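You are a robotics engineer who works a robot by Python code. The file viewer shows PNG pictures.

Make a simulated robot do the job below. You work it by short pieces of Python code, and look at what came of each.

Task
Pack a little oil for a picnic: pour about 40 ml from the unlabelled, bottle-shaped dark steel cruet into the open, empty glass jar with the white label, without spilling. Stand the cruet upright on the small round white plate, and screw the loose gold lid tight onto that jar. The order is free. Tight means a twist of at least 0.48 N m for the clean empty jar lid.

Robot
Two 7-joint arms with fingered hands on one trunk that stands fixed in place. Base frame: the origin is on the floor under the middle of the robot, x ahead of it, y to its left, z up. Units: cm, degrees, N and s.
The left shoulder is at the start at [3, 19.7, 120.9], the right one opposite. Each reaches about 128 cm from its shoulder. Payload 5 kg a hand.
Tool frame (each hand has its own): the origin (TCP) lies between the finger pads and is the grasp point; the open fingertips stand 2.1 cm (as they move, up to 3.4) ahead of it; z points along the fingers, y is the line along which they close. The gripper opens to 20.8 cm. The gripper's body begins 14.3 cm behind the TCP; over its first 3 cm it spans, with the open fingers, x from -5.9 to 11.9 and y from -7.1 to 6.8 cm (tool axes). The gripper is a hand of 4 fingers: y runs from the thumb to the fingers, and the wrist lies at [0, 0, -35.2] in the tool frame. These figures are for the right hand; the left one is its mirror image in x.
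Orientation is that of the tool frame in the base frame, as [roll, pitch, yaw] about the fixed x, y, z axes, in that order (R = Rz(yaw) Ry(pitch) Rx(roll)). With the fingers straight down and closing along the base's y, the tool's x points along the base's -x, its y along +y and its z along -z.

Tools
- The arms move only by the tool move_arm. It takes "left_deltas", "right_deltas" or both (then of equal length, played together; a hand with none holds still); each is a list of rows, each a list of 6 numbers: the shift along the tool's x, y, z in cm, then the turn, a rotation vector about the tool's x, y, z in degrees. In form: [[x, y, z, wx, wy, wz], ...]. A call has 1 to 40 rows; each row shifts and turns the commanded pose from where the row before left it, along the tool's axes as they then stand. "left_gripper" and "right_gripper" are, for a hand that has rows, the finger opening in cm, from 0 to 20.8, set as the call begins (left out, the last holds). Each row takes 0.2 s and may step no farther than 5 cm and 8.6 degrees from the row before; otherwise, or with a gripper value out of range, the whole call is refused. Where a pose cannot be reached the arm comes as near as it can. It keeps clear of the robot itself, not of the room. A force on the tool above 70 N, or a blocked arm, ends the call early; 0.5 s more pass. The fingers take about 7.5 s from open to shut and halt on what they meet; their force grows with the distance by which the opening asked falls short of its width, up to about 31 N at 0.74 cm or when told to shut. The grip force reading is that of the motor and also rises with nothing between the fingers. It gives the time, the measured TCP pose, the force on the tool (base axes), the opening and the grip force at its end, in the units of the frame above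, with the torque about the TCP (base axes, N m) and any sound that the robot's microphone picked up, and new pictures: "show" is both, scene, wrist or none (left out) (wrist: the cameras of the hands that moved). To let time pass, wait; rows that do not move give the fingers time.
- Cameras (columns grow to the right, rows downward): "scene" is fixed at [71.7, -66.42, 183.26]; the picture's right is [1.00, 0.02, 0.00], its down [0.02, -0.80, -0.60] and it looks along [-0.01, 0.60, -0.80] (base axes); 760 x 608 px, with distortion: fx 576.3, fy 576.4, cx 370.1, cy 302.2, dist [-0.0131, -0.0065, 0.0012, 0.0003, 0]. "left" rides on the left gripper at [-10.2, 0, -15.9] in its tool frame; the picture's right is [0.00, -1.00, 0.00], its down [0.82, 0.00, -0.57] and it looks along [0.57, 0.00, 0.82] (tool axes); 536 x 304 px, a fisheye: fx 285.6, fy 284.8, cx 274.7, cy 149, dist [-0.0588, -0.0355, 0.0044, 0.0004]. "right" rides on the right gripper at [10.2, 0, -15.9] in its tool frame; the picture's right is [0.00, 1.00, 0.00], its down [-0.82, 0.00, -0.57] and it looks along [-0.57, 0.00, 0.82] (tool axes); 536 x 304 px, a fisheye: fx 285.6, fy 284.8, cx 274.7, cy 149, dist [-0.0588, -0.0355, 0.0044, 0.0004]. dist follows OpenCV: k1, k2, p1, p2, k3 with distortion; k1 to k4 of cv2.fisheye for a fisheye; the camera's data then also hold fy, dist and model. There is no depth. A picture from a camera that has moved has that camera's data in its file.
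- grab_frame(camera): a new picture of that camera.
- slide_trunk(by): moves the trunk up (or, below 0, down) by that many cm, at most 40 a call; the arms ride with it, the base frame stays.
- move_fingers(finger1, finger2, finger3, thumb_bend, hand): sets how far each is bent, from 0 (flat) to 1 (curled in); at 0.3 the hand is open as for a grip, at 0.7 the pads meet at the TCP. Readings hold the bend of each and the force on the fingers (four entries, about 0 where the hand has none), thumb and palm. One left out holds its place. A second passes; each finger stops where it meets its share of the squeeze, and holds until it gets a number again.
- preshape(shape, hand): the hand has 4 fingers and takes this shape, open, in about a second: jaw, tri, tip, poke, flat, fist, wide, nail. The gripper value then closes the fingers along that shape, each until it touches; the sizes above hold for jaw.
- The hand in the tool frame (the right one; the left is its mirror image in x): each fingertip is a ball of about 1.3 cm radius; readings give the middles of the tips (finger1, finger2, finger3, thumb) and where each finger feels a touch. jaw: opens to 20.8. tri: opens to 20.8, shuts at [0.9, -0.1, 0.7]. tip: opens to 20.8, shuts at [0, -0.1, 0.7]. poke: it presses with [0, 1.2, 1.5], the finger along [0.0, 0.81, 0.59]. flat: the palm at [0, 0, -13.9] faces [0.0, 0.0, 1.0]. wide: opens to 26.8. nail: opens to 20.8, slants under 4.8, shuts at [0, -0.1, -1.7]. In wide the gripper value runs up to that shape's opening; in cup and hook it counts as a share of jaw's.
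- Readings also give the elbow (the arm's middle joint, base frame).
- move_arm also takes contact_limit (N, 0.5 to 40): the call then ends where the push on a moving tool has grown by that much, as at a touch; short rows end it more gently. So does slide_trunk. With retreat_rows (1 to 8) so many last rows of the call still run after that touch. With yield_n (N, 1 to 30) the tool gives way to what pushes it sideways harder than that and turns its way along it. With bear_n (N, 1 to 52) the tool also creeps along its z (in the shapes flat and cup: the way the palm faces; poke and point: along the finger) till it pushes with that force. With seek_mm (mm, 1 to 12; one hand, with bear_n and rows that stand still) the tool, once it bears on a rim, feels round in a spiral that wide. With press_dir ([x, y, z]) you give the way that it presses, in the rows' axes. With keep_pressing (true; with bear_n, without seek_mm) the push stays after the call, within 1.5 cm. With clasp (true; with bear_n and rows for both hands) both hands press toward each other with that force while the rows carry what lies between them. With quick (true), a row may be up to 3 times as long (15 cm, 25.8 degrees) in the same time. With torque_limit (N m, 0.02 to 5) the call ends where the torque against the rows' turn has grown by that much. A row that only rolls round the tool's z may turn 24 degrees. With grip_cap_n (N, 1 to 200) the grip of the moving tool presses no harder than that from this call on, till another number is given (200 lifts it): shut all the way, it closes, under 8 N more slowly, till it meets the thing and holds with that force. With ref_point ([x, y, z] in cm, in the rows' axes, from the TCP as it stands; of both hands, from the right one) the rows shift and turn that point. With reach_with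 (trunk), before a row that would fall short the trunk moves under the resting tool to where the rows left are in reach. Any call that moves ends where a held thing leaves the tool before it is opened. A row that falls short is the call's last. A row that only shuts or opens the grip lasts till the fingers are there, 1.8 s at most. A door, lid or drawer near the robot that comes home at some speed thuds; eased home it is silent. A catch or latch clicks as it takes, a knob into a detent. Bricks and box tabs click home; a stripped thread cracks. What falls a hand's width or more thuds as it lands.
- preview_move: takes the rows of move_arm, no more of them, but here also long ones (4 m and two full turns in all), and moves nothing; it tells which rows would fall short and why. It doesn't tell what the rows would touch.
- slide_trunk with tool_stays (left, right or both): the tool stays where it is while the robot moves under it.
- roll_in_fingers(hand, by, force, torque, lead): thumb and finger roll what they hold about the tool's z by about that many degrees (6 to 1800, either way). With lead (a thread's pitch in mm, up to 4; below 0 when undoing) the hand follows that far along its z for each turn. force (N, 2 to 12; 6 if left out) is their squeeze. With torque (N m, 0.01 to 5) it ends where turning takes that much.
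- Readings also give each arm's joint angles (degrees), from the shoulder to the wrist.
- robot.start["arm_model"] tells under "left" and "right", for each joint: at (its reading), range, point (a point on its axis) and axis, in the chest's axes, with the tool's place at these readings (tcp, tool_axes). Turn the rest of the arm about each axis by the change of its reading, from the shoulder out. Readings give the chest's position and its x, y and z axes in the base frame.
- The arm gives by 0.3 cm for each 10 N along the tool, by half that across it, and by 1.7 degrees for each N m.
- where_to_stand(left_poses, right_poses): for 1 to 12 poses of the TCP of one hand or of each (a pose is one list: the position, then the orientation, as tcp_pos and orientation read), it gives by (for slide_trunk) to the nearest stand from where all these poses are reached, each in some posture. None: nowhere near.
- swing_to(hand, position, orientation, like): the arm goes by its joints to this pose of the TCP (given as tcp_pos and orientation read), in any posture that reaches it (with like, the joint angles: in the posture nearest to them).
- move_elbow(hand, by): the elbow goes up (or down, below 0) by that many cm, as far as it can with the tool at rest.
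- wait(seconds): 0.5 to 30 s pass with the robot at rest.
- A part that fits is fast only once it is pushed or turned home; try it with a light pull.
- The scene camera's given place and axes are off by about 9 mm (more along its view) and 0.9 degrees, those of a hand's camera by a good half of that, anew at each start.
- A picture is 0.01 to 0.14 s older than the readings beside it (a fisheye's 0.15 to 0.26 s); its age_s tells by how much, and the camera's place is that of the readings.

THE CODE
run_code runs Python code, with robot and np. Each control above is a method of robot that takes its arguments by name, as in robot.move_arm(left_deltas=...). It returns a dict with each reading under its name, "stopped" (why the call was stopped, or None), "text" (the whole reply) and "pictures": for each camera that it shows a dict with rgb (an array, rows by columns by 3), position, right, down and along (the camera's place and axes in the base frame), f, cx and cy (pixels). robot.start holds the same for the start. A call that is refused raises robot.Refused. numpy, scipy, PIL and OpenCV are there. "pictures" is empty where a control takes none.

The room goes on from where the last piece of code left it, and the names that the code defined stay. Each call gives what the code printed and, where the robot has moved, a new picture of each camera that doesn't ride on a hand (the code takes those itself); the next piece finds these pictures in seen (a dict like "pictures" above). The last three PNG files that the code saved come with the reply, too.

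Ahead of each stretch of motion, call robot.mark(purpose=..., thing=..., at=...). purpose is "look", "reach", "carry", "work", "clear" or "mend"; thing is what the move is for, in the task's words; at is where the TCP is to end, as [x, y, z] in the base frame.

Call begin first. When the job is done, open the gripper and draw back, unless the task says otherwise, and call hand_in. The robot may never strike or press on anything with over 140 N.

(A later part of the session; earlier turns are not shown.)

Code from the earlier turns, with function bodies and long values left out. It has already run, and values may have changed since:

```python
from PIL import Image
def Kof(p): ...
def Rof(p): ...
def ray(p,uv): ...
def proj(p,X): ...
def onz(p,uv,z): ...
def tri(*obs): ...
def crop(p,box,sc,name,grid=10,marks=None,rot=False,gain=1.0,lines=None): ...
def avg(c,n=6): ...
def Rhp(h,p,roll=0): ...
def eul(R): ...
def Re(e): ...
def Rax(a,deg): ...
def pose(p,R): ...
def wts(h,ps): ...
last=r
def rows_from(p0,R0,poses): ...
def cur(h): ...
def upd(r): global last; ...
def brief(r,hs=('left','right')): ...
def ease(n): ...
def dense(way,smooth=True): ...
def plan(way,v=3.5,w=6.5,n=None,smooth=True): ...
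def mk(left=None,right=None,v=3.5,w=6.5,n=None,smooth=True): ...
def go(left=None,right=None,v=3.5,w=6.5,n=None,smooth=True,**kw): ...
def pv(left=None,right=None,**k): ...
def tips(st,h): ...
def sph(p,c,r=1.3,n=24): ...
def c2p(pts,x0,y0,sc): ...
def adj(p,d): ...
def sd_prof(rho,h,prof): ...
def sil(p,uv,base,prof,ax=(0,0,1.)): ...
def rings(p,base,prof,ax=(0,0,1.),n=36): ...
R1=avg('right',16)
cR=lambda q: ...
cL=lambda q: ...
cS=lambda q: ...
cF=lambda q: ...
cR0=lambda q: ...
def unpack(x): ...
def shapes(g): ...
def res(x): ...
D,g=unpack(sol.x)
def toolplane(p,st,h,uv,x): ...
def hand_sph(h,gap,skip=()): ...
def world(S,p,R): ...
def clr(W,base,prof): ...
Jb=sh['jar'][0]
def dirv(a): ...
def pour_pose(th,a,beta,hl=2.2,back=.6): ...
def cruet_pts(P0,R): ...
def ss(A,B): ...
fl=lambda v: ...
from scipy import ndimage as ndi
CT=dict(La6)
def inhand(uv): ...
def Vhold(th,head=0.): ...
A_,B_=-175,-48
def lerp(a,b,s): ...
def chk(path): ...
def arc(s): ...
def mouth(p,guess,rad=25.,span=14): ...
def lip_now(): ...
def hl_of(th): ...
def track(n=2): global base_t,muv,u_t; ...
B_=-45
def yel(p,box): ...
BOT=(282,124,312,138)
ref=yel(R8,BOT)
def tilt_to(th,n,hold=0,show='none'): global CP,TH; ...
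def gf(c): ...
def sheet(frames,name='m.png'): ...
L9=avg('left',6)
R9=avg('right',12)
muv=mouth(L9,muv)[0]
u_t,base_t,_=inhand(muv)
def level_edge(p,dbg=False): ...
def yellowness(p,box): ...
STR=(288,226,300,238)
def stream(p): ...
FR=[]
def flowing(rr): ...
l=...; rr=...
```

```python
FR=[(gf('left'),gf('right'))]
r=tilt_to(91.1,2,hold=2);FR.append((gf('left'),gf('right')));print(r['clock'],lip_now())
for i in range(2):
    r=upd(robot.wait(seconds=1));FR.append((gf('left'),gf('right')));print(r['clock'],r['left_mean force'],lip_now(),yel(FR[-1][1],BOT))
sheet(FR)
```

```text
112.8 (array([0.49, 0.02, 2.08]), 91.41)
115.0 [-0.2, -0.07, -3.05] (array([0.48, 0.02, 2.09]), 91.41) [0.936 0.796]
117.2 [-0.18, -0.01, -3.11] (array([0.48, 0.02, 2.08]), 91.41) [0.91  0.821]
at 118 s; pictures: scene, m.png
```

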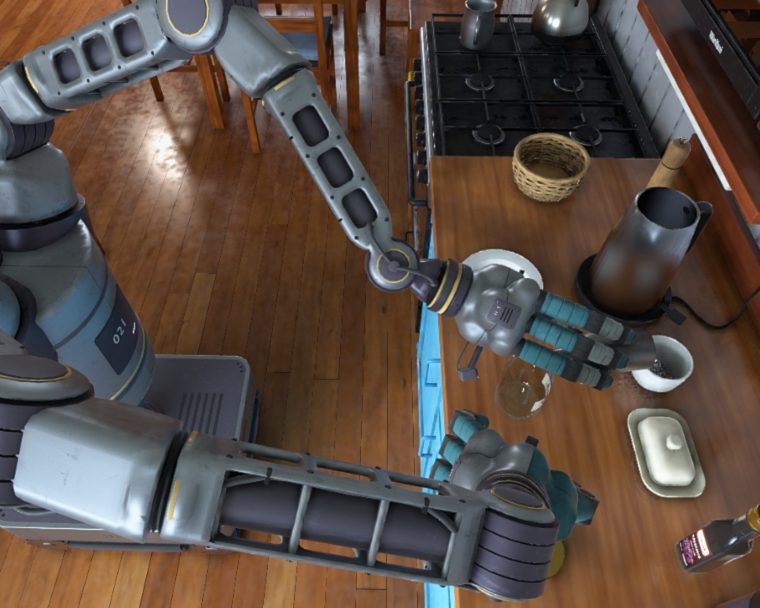

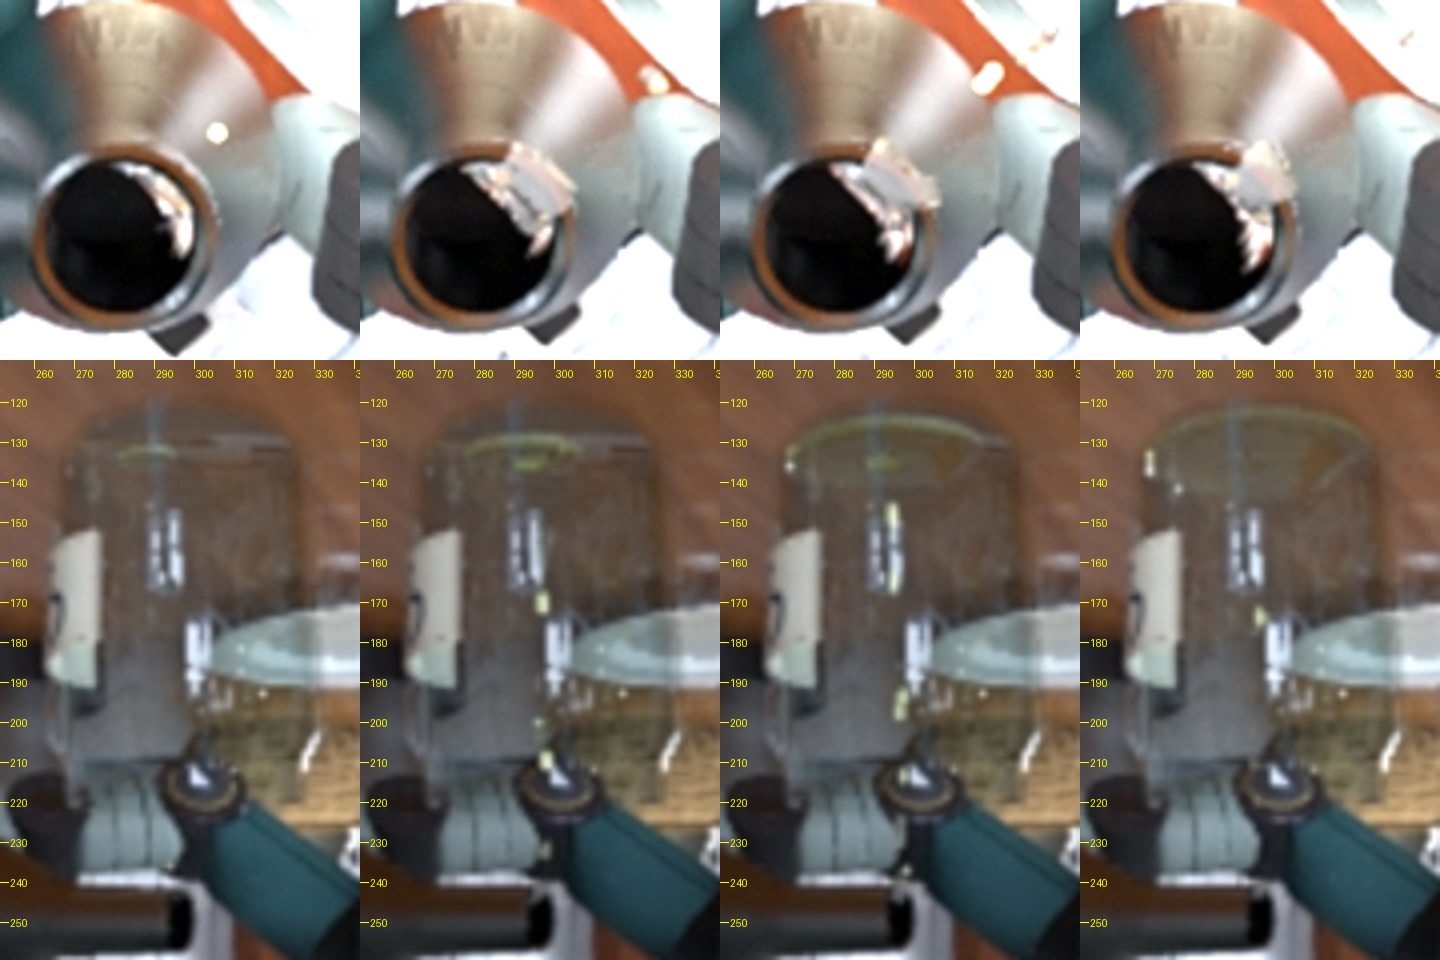

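```python
r=upd(robot.wait(seconds=6));print(r['clock'],r['left_mean force'],lip_now())
R10=avg('right',3);l=gf('left')
def lvl_sheet(ps,name='m.png',marks=None):
    im=Image.new('RGB',(800*min(2,len(ps)),500*((len(ps)+1)//2)))
    for i,p in enumerate(ps):
        a=p['rgb'].astype(float);k=a[100:116,250:340].reshape(-1,3).mean(0);a=np.clip((a/k-.45)*330,0,255)
        im.paste(crop(a,(257,110,337,160),10,'/tmp/t.jpg',grid=5,marks=marks[i] if marks else None),(800*(i%2),500*(i//2)))
    im.save(name)
lvl_sheet([R9,FR[2][1],FR[3][1],R10])
crop(l,(0,0,536,304),2.5,'l.png',grid=20)
```

```text
127.3 [-0.09, 0.05, -3.08] (array([0.48, 0.02, 2.09]), 91.41)
at 129 s; pictures: scene, m.png, l.png
```

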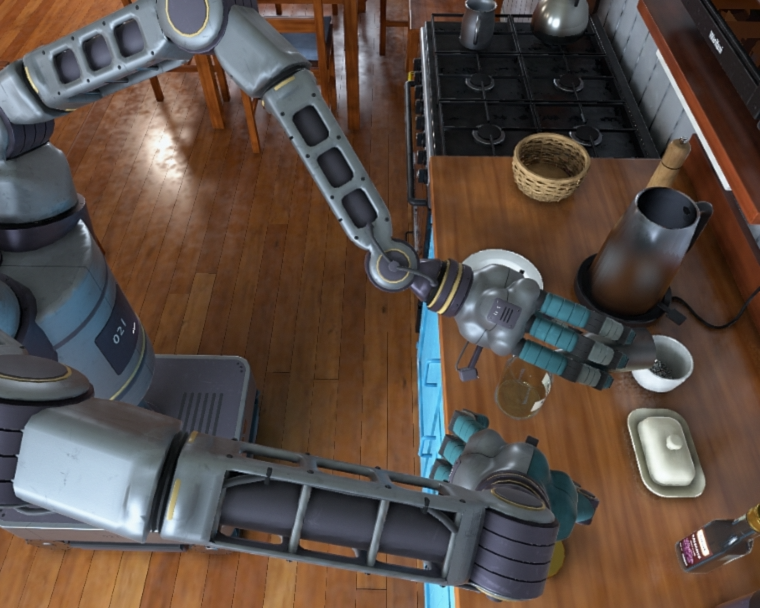

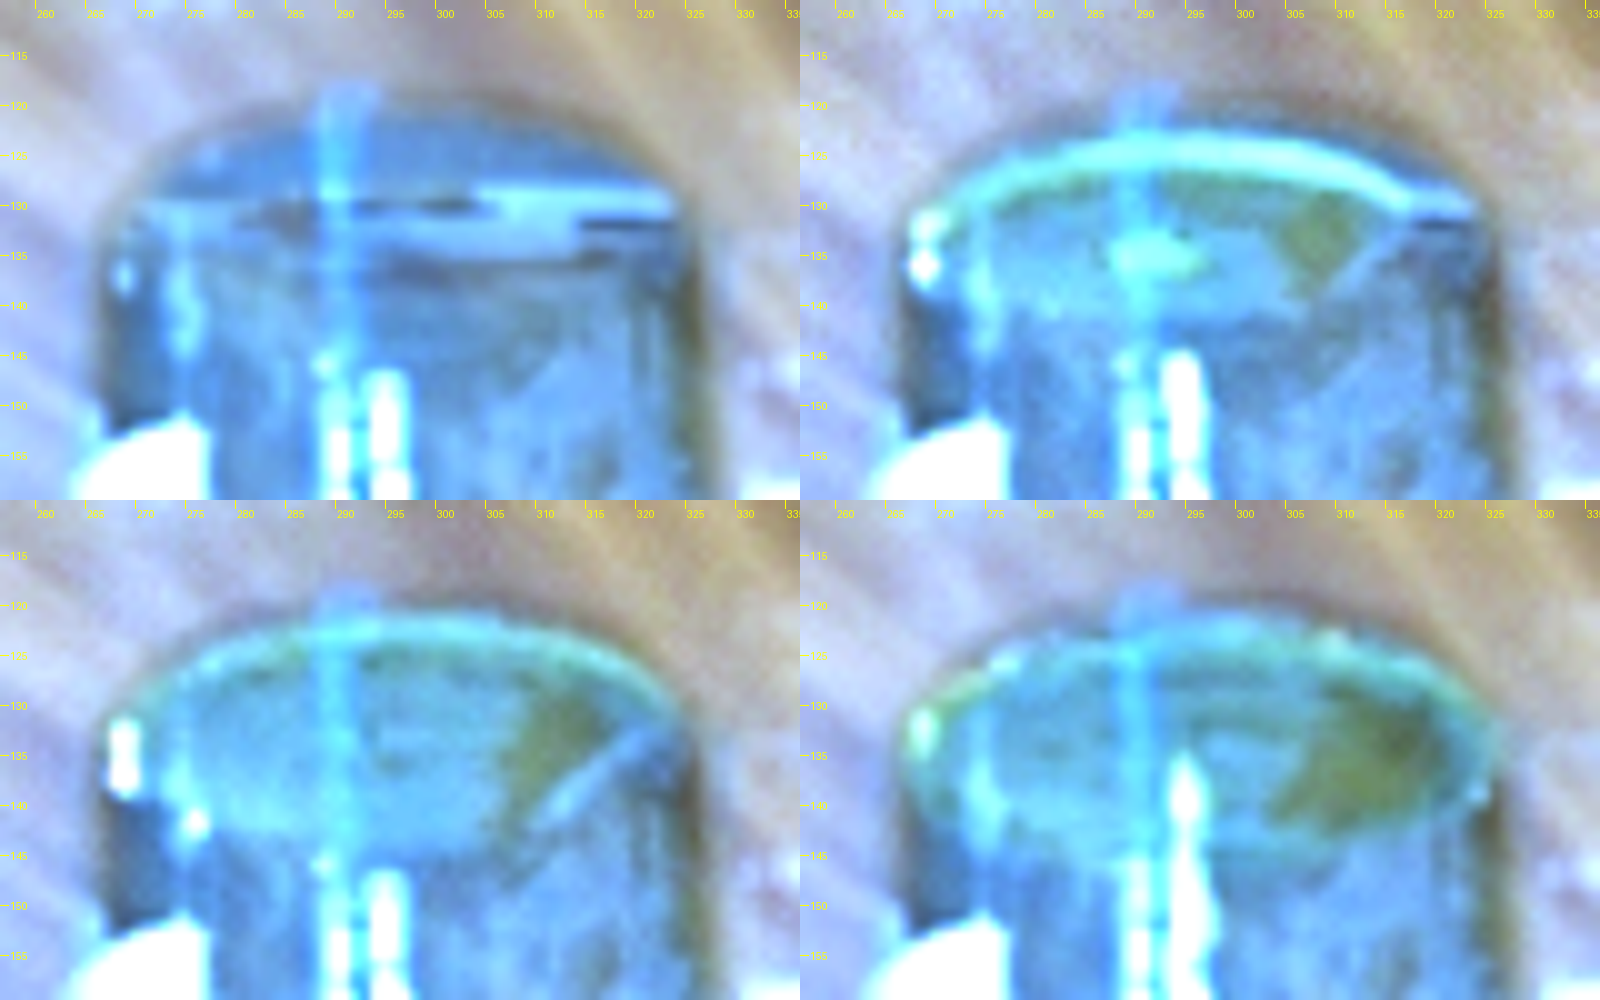

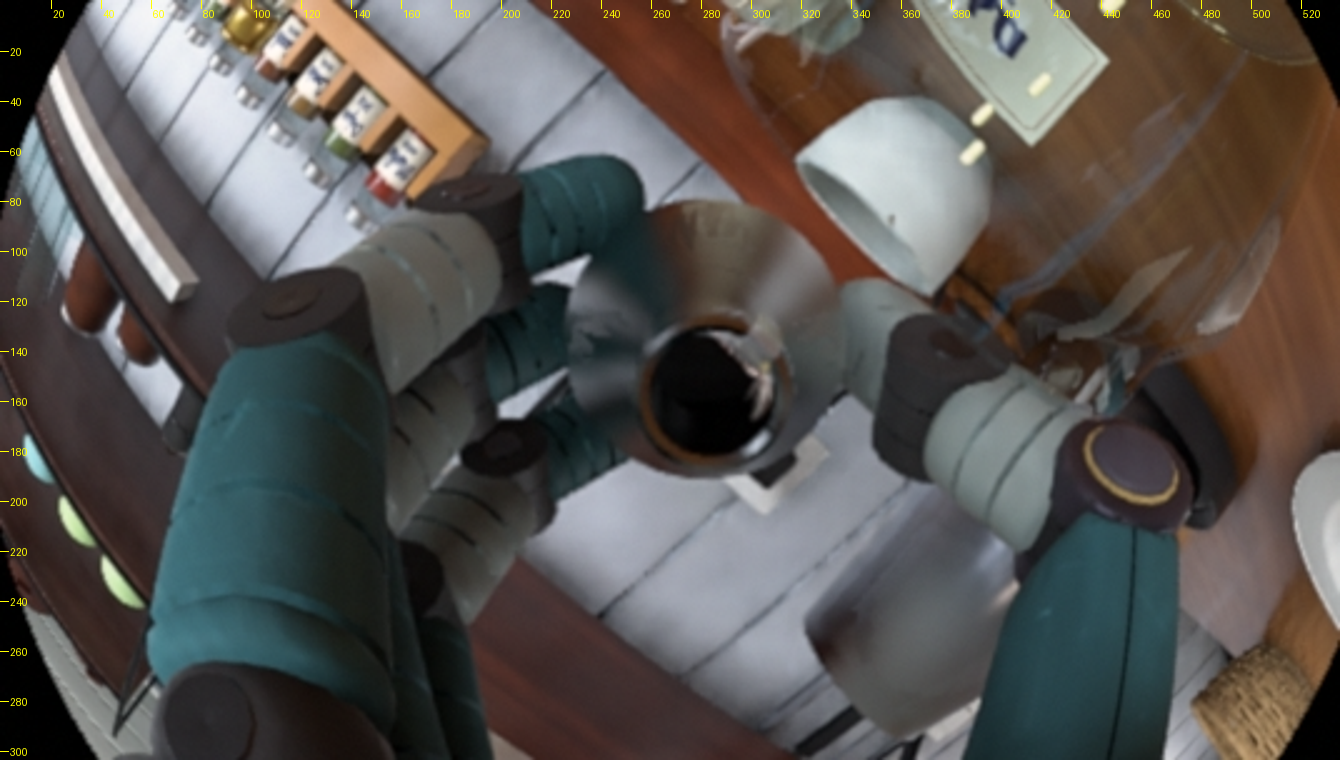

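```python
r=tilt_to(92.2,2,hold=1);print(r['clock'],lip_now())
r=upd(robot.wait(seconds=4));print(r['clock'],r['left_mean force'],lip_now())
R11=avg('right',2);l=gf('left')
Rcam=adj(R1,D['R'])
def ring(h,r_=3.65,n=40): return rings(Rcam,Jb,[(r_,h)],n=n)
for h in [.3,.4,.8,1.0,1.2,1.4]:
    q=ring(h,n=200);print(h,q[:,1].min().round(1),q[:,1].max().round(1),q[:,0].min().round(1),q[:,0].max().round(1))
lvl_sheet([R9,R10,R11,R11],marks=[ring(.35),None,None,ring(1.3)])
sheet([(l,R11)],'l.png')
```

```text
132.9 (array([ 0.36, -0.03,  2.06]), 92.44)
137.2 [-0.07, -0.06, -3.07] (array([ 0.36, -0.02,  2.07]), 92.44)
0.3 120.4 143.7 267.6 326.2
0.4 121.2 144.4 267.6 326.3
0.8 124.4 147.1 267.6 326.5
1.0 126.0 148.5 267.6 326.6
1.2 127.7 149.9 267.6 326.7
1.4 129.3 151.3 267.6 326.8
at 139 s; pictures: scene, m.png, l.png
```

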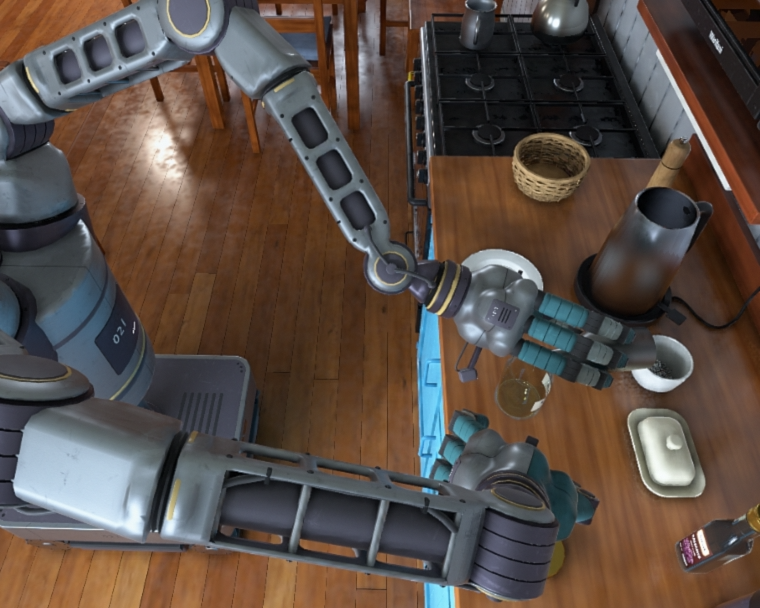

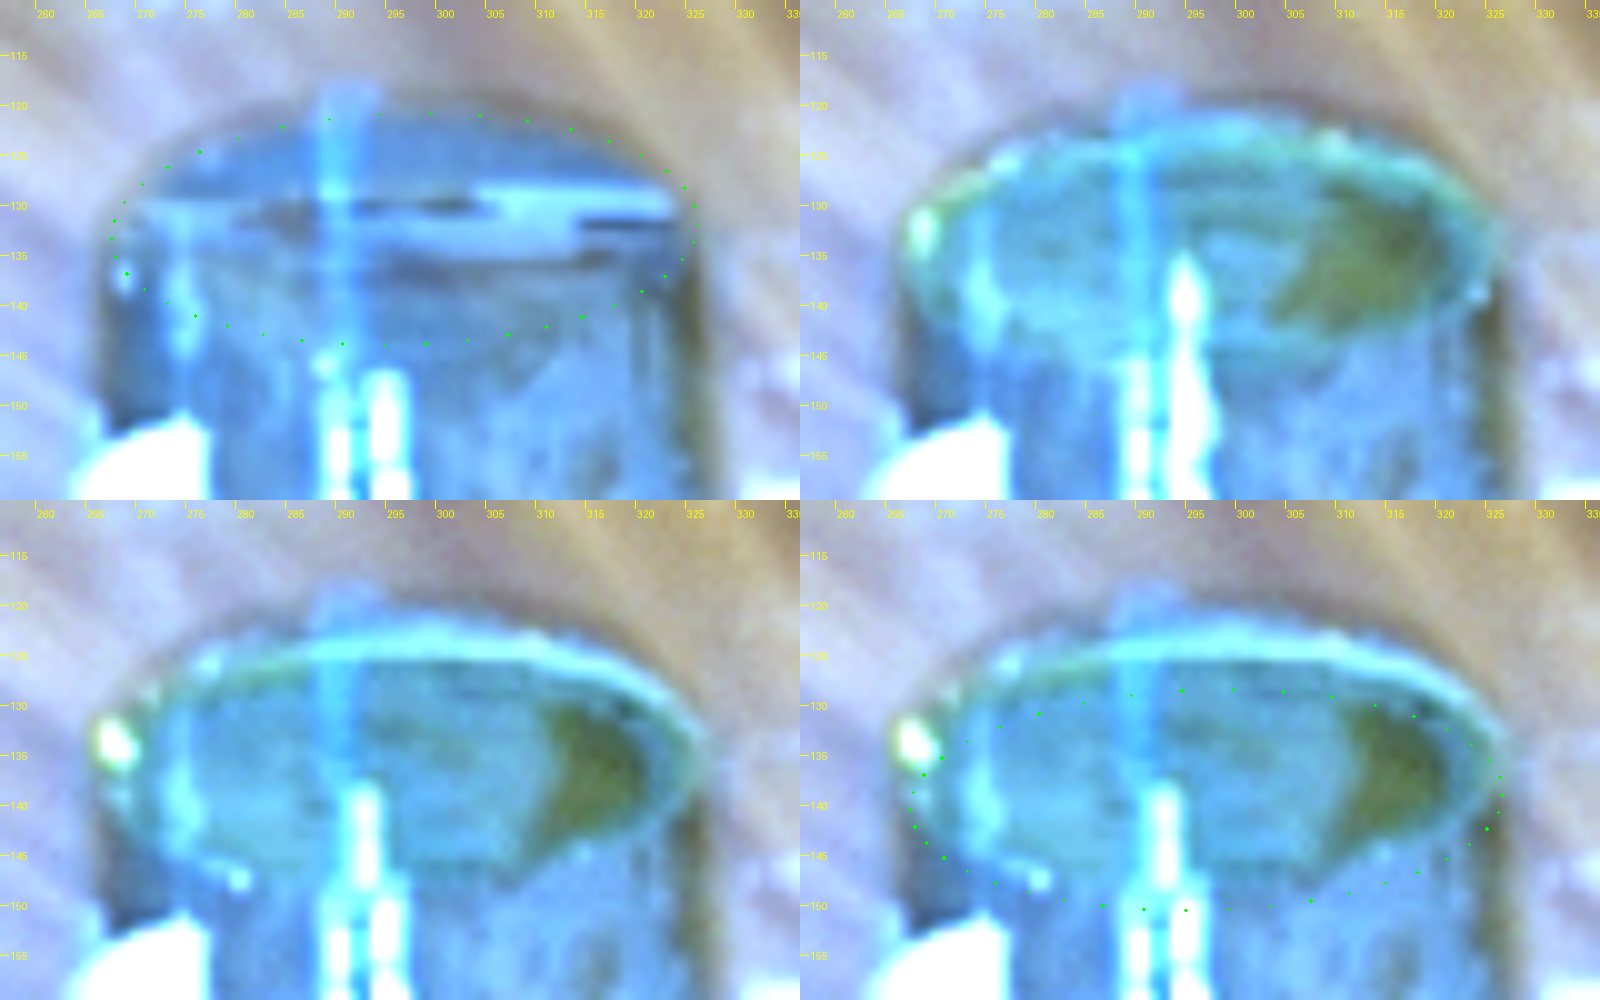

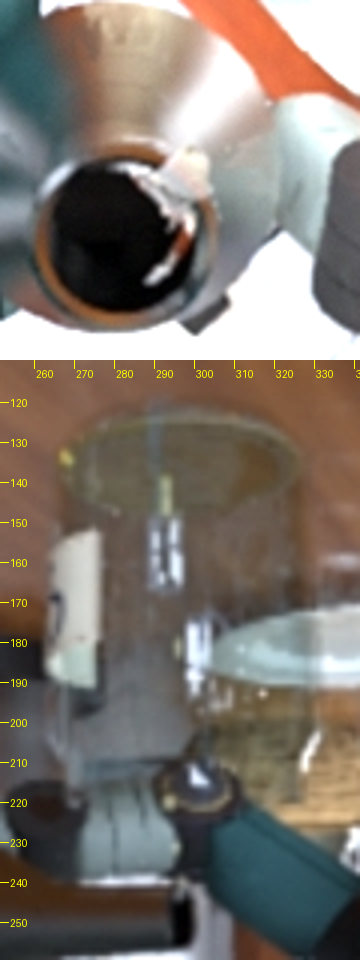

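```python
r=upd(robot.wait(seconds=15));print(r['clock'],r['left_mean force'],lip_now())
R12=avg('right',3);l=gf('left')
def chroma(p):
    a=p['rgb'].astype(float);k=a[100:116,250:340].reshape(-1,3).mean(0);a=np.log(a/k+.02);return a[...,1]-.5*(a[...,0]+a[...,2])
def prof(p,cols=(280,308)):
    d=(chroma(p)-chroma(R9))[112:160];cs=[c for c in range(*cols) if not 288<=c<=298];return d[:,cs].mean(1)
def csheet(ps,name='c.png',marks=None):
    im=Image.new('RGB',(800*min(2,len(ps)),500*((len(ps)+1)//2)))
    for i,p in enumerate(ps):
        d=chroma(p)-chroma(R9);a=np.repeat(np.clip(40+d*1400,0,255)[...,None],3,2)
        im.paste(crop(a,(257,110,337,160),10,'/tmp/t.jpg',grid=5,marks=marks[i] if marks else None),(800*(i%2),500*(i//2)))
    im.save(name)
lvl_sheet([R11,R12]);csheet([FR[3][1],R10,R11,R12],marks=[ring(.35)]*4)
sheet([(l,R12)],'l.png');print(mouth(l,muv))
```

```text
156.5 [0.0, -0.03, -2.94] (array([ 0.36, -0.02,  2.07]), 92.44)
(array([288.4, 156.4]), np.float64(0.6714863823702744))
at 156 s; pictures: scene, m.png, c.png, l.png
```

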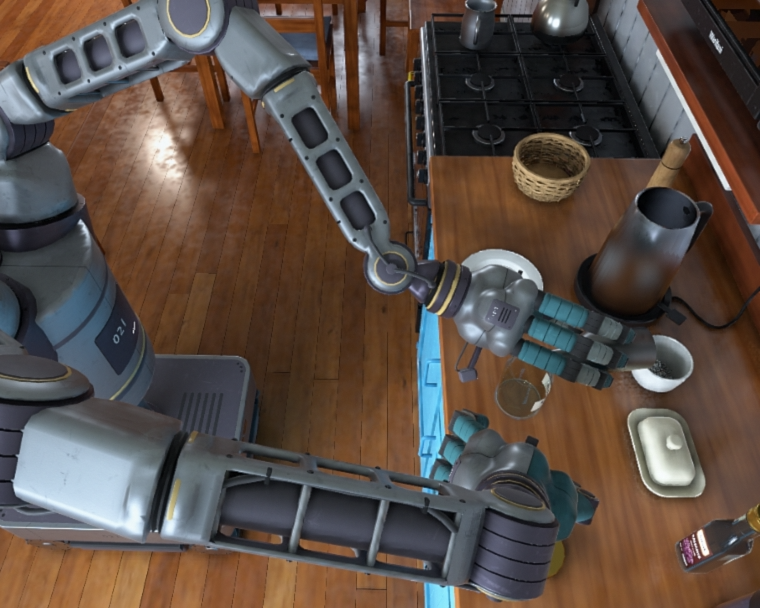

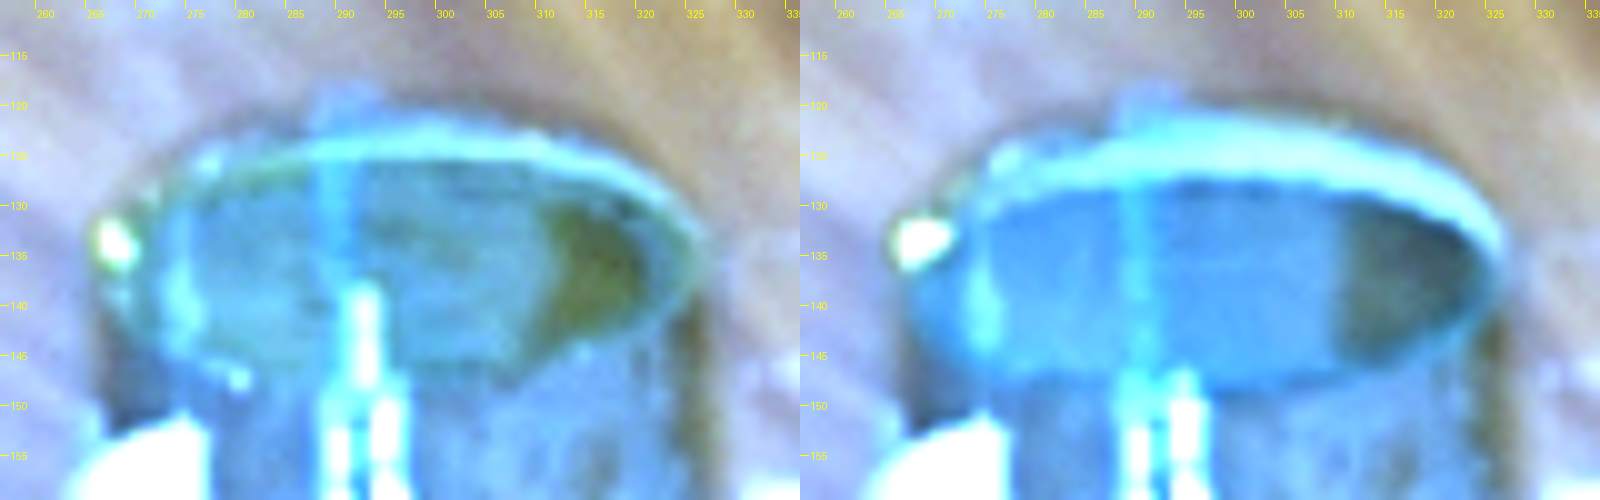

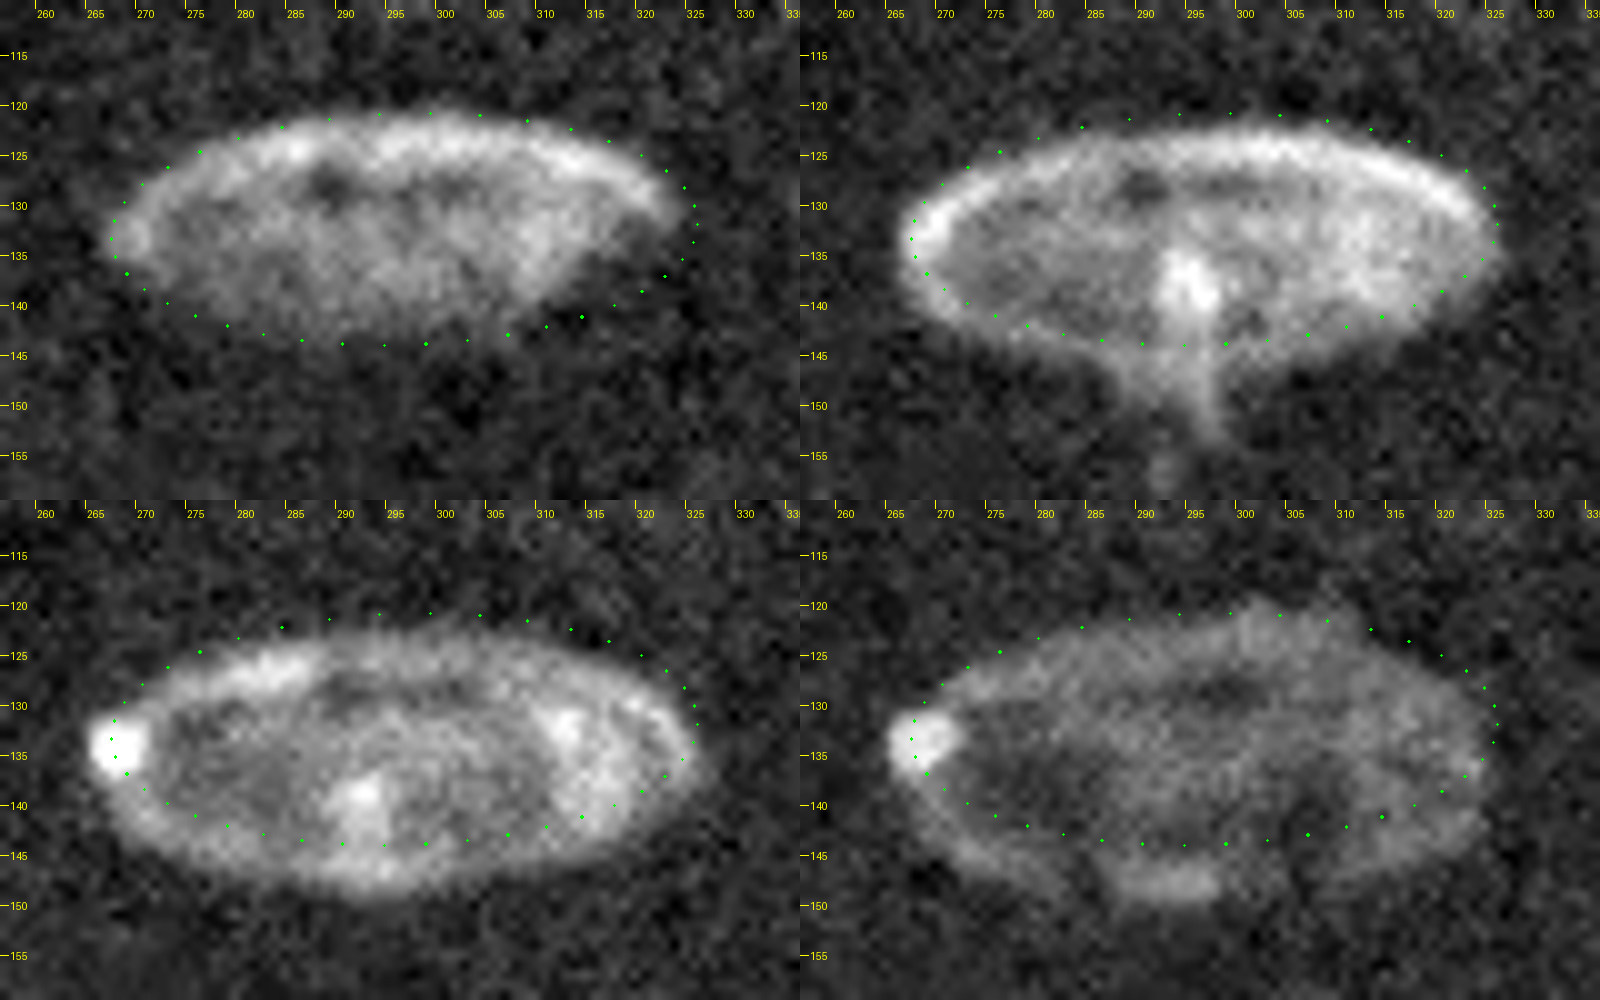

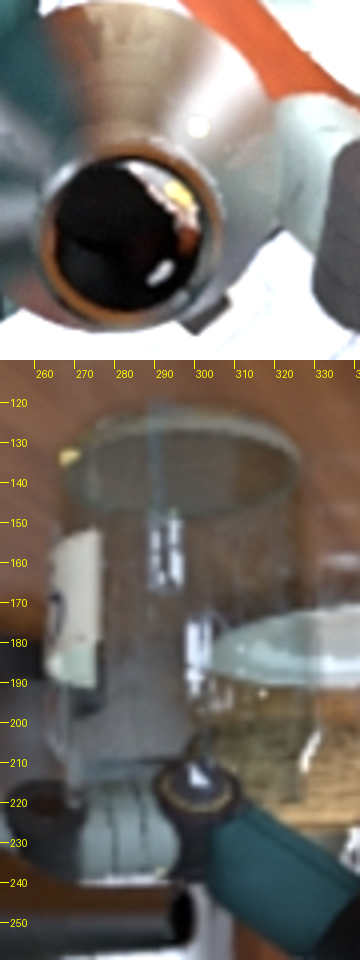

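```python
R12=avg('right',16)
def wallprof(p,r_=3.62,angs=np.arange(-48,-4,2)):
    gi=p['rgb'].astype(float)[...,1];gi=gi/gi[100:116,250:340].mean()
    d=Rcam['position']-Jb;a0=np.degrees(np.arctan2(d[1],d[0]));hs=np.arange(-.3,2.2,.02)
    V=[]
    for a in angs:
        uv=proj(Rcam,Jb+r_*dirv(a0+a)+np.outer(hs,[0,0,1]));V.append(ndi.map_coordinates(gi,[uv[:,1],uv[:,0]],order=3))
    return hs,np.mean(V,0)
def depth(p):
    hs,v=wallprof(p);dv=ndi.gaussian_filter1d(v,2,order=1);return hs[dv.argmax()].round(2),hs[dv.argmin()].round(2)
print(depth(R12))
hs,v=wallprof(R12);_,v0=wallprof(R9)
print(np.c_[hs,v,v0][::4].round(2))
lvl_sheet([R9,R12,R9,R12],marks=[None,None,ring(.35,3.55),ring(1.1,3.62)])
```

```text
(np.float64(0.62), np.float64(1.12))
[[-0.3   0.93  0.94]
 [-0.22  0.93  0.94]
 [-0.14  0.93  0.94]
 [-0.06  0.91  0.92]
 [ 0.02  0.89  0.9 ]
 [ 0.1   0.87  0.88]
 [ 0.18  0.87  0.87]
 [ 0.26  0.89  0.87]
 [ 0.34  0.93  0.88]
 [ 0.42  0.99  0.88]
 [ 0.5   1.08  0.88]
 [ 0.58  1.19  0.87]
 [ 0.66  1.31  0.88]
 [ 0.74  1.41  0.88]
 [ 0.82  1.48  0.9 ]
 [ 0.9   1.5   0.93]
 [ 0.98  1.44  0.97]
 [ 1.06  1.3   1.02]
 [ 1.14  1.11  1.06]
 [ 1.22  0.95  1.07]
 [ 1.3   0.85  1.05]
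 [ 1.38  0.83  1.  ]
 [ 1.46  0.84  0.97]
 [ 1.54  0.85  0.98]
 [ 1.62  0.86  1.  ]
 [ 1.7   0.86  1.  ]
 [ 1.78  0.86  0.98]
 [ 1.86  0.86  0.95]
 [ 1.94  0.87  0.94]
 [ 2.02  0.88  0.91]
 [ 2.1   0.89  0.89]
 [ 2.18  0.89  0.88]]
at 156 s; pictures: m.png
```

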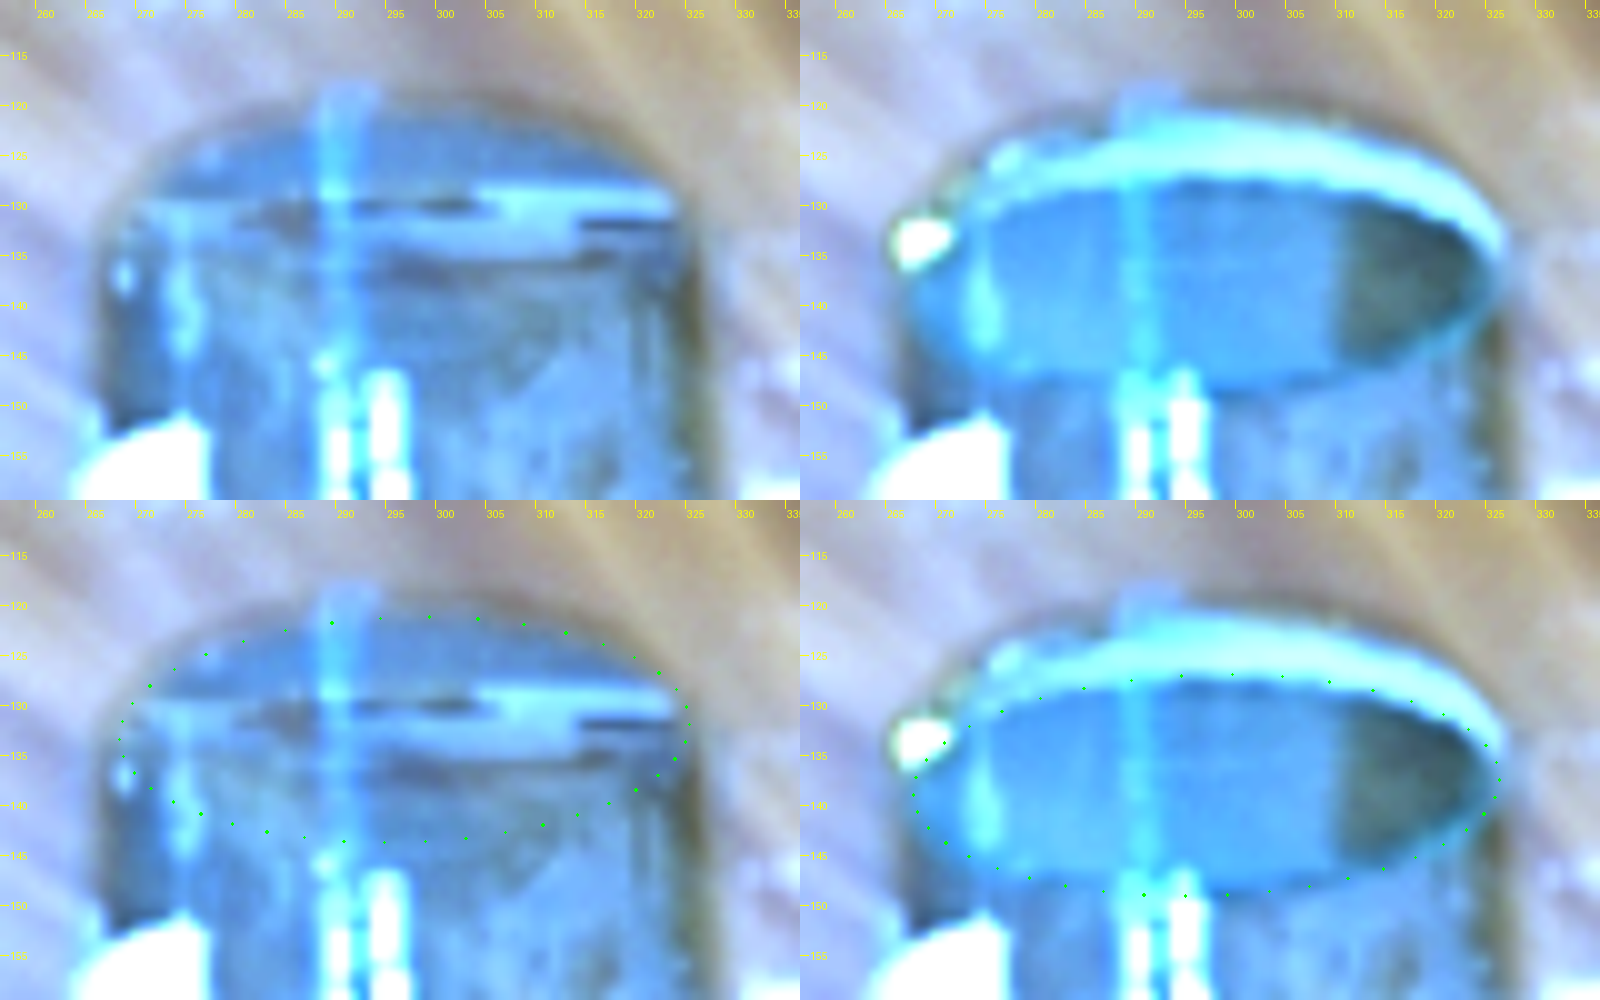

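```python
r=tilt_to(93.15,2,hold=1);print(r['clock'],lip_now())
r=upd(robot.wait(seconds=12));print(r['clock'],r['left_mean force'],lip_now())
R13=avg('right',3);l=gf('left');print(depth(R13),mouth(l,muv))
lvl_sheet([R12,R13],marks=[ring(1.1,3.62),ring(1.35,3.62)]);sheet([(l,R13)],'l.png')
```

```text
157.2 (array([0.38, 0.13, 2.16]), 93.28)
169.6 [0.02, 0.08, -2.83] (array([0.37, 0.12, 2.14]), 93.28)
(np.float64(0.16), np.float64(1.3)) (array([287.8, 158.2]), np.float64(0.669980817709797))
at 171 s; pictures: scene, m.png, l.png
```

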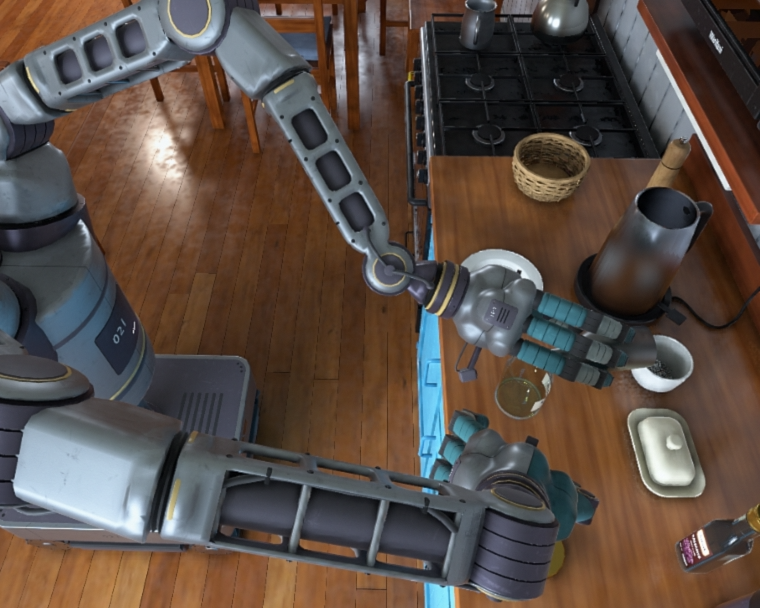

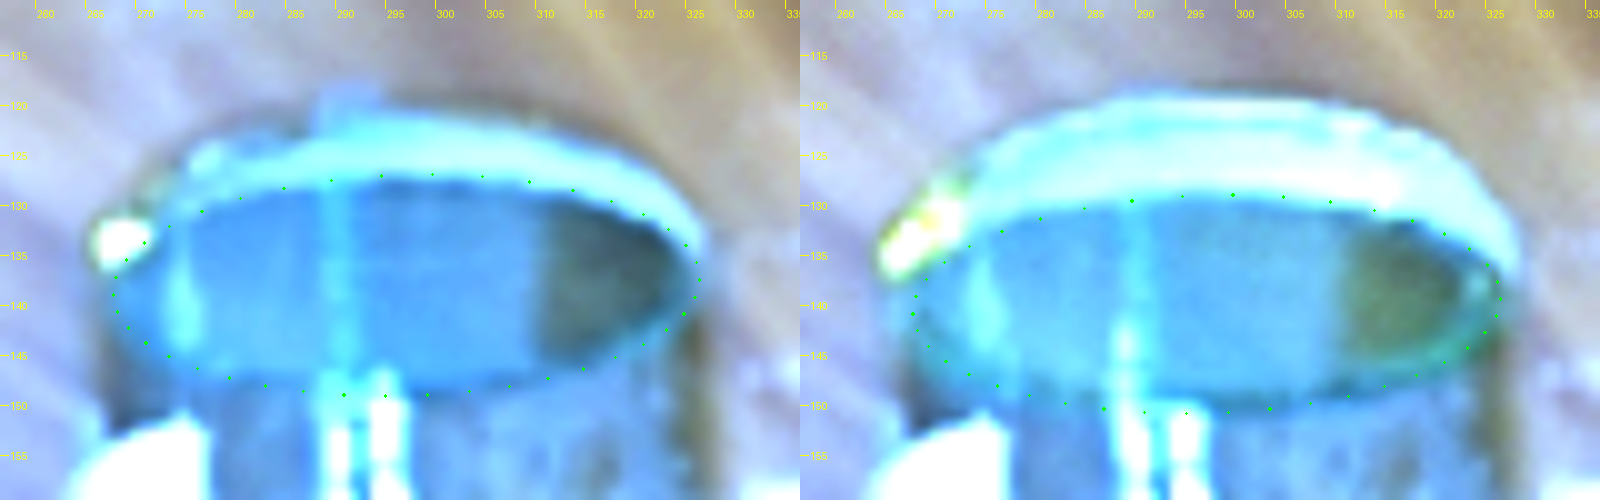

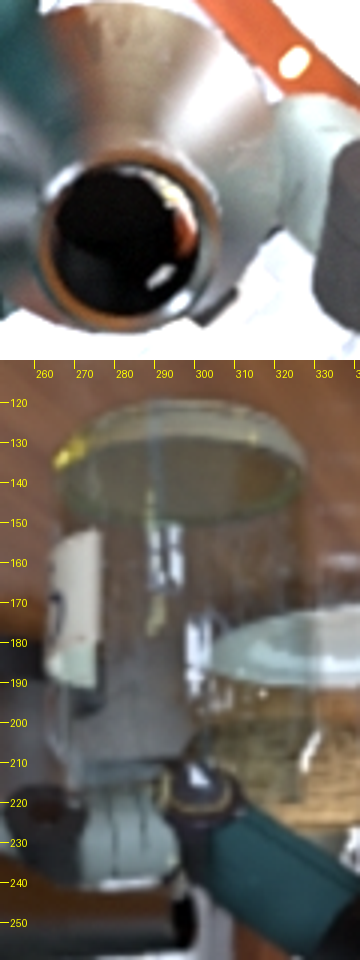

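```python
robot.mark(purpose='work',thing='tip the cruet back to end the pour',at=fl(pour_pose(75,A_,B_)[0]))
r=tilt_to(75,10);brief(r,['left']);print(lip_now())
r=upd(robot.wait(seconds=12));print(r['clock'],r['left_mean force'],lip_now())
R14=avg('right',8);L14=avg('left',4);print(depth(R14),mouth(L14,muv))
lvl_sheet([R12,R14],marks=[ring(1.1,3.62),ring(1.35,3.62)])
crop(L14,(0,0,536,304),2.5,'l.png',grid=20);crop(R14,(170,70,370,304),5,'r.png',grid=20,gain=1.3)
```

```text
t 174.1 stopped None {"left joints allow a turn about the tool's z of": [310.0, -180.0], 'trunk travel left (down, up)': [-6.1, 42.9]}
  left {'tcp_pos': [105.81, -19.2, 104.04], 'orientation': [127.8, -29.7, 52.0], 'ft_force': [-0.5, 0.5, -2.9], 'ft_torque': [0.02, 0.06, 0.01], 'finger_gap': 5.36, 'grasp_force': 24.2, 'shape': 'jaw', 'bend': [0.64, 0.59, 0.63, 0.58], 'finger forces': [2.1, 12.9, 2.7, 0.0, 17.9, 0.0], 'fingertips': [[-3.68, 2.79, 0.77], [0.01, 4.31, 0.78], [3.62, 3.04, 0.78], [-0.04, -4.5, 0.54]], 'touch': [[-3.02, 2.02, 0.46], [0.22, 3.28, 0.63], [2.91, 2.32, 1.23], [-0.18, -3.33, 0.51]], 'joint angles': [-22.6, 61.3, -1.9, 71.8, -112.7, 14.9, 65.9], 'elbow': [43.88, 10.68, 144.52]}
(array([0.51, 0.02, 2.24]), 75.47)
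186.1 [0.08, -0.01, -2.81] (array([0.62, 0.13, 2.1 ]), 75.41)
(np.float64(0.62), np.float64(1.34)) (array([286.4, 156.6]), np.float64(0.678570276719052))
at 186 s; pictures: scene, m.png, l.png, r.png
```

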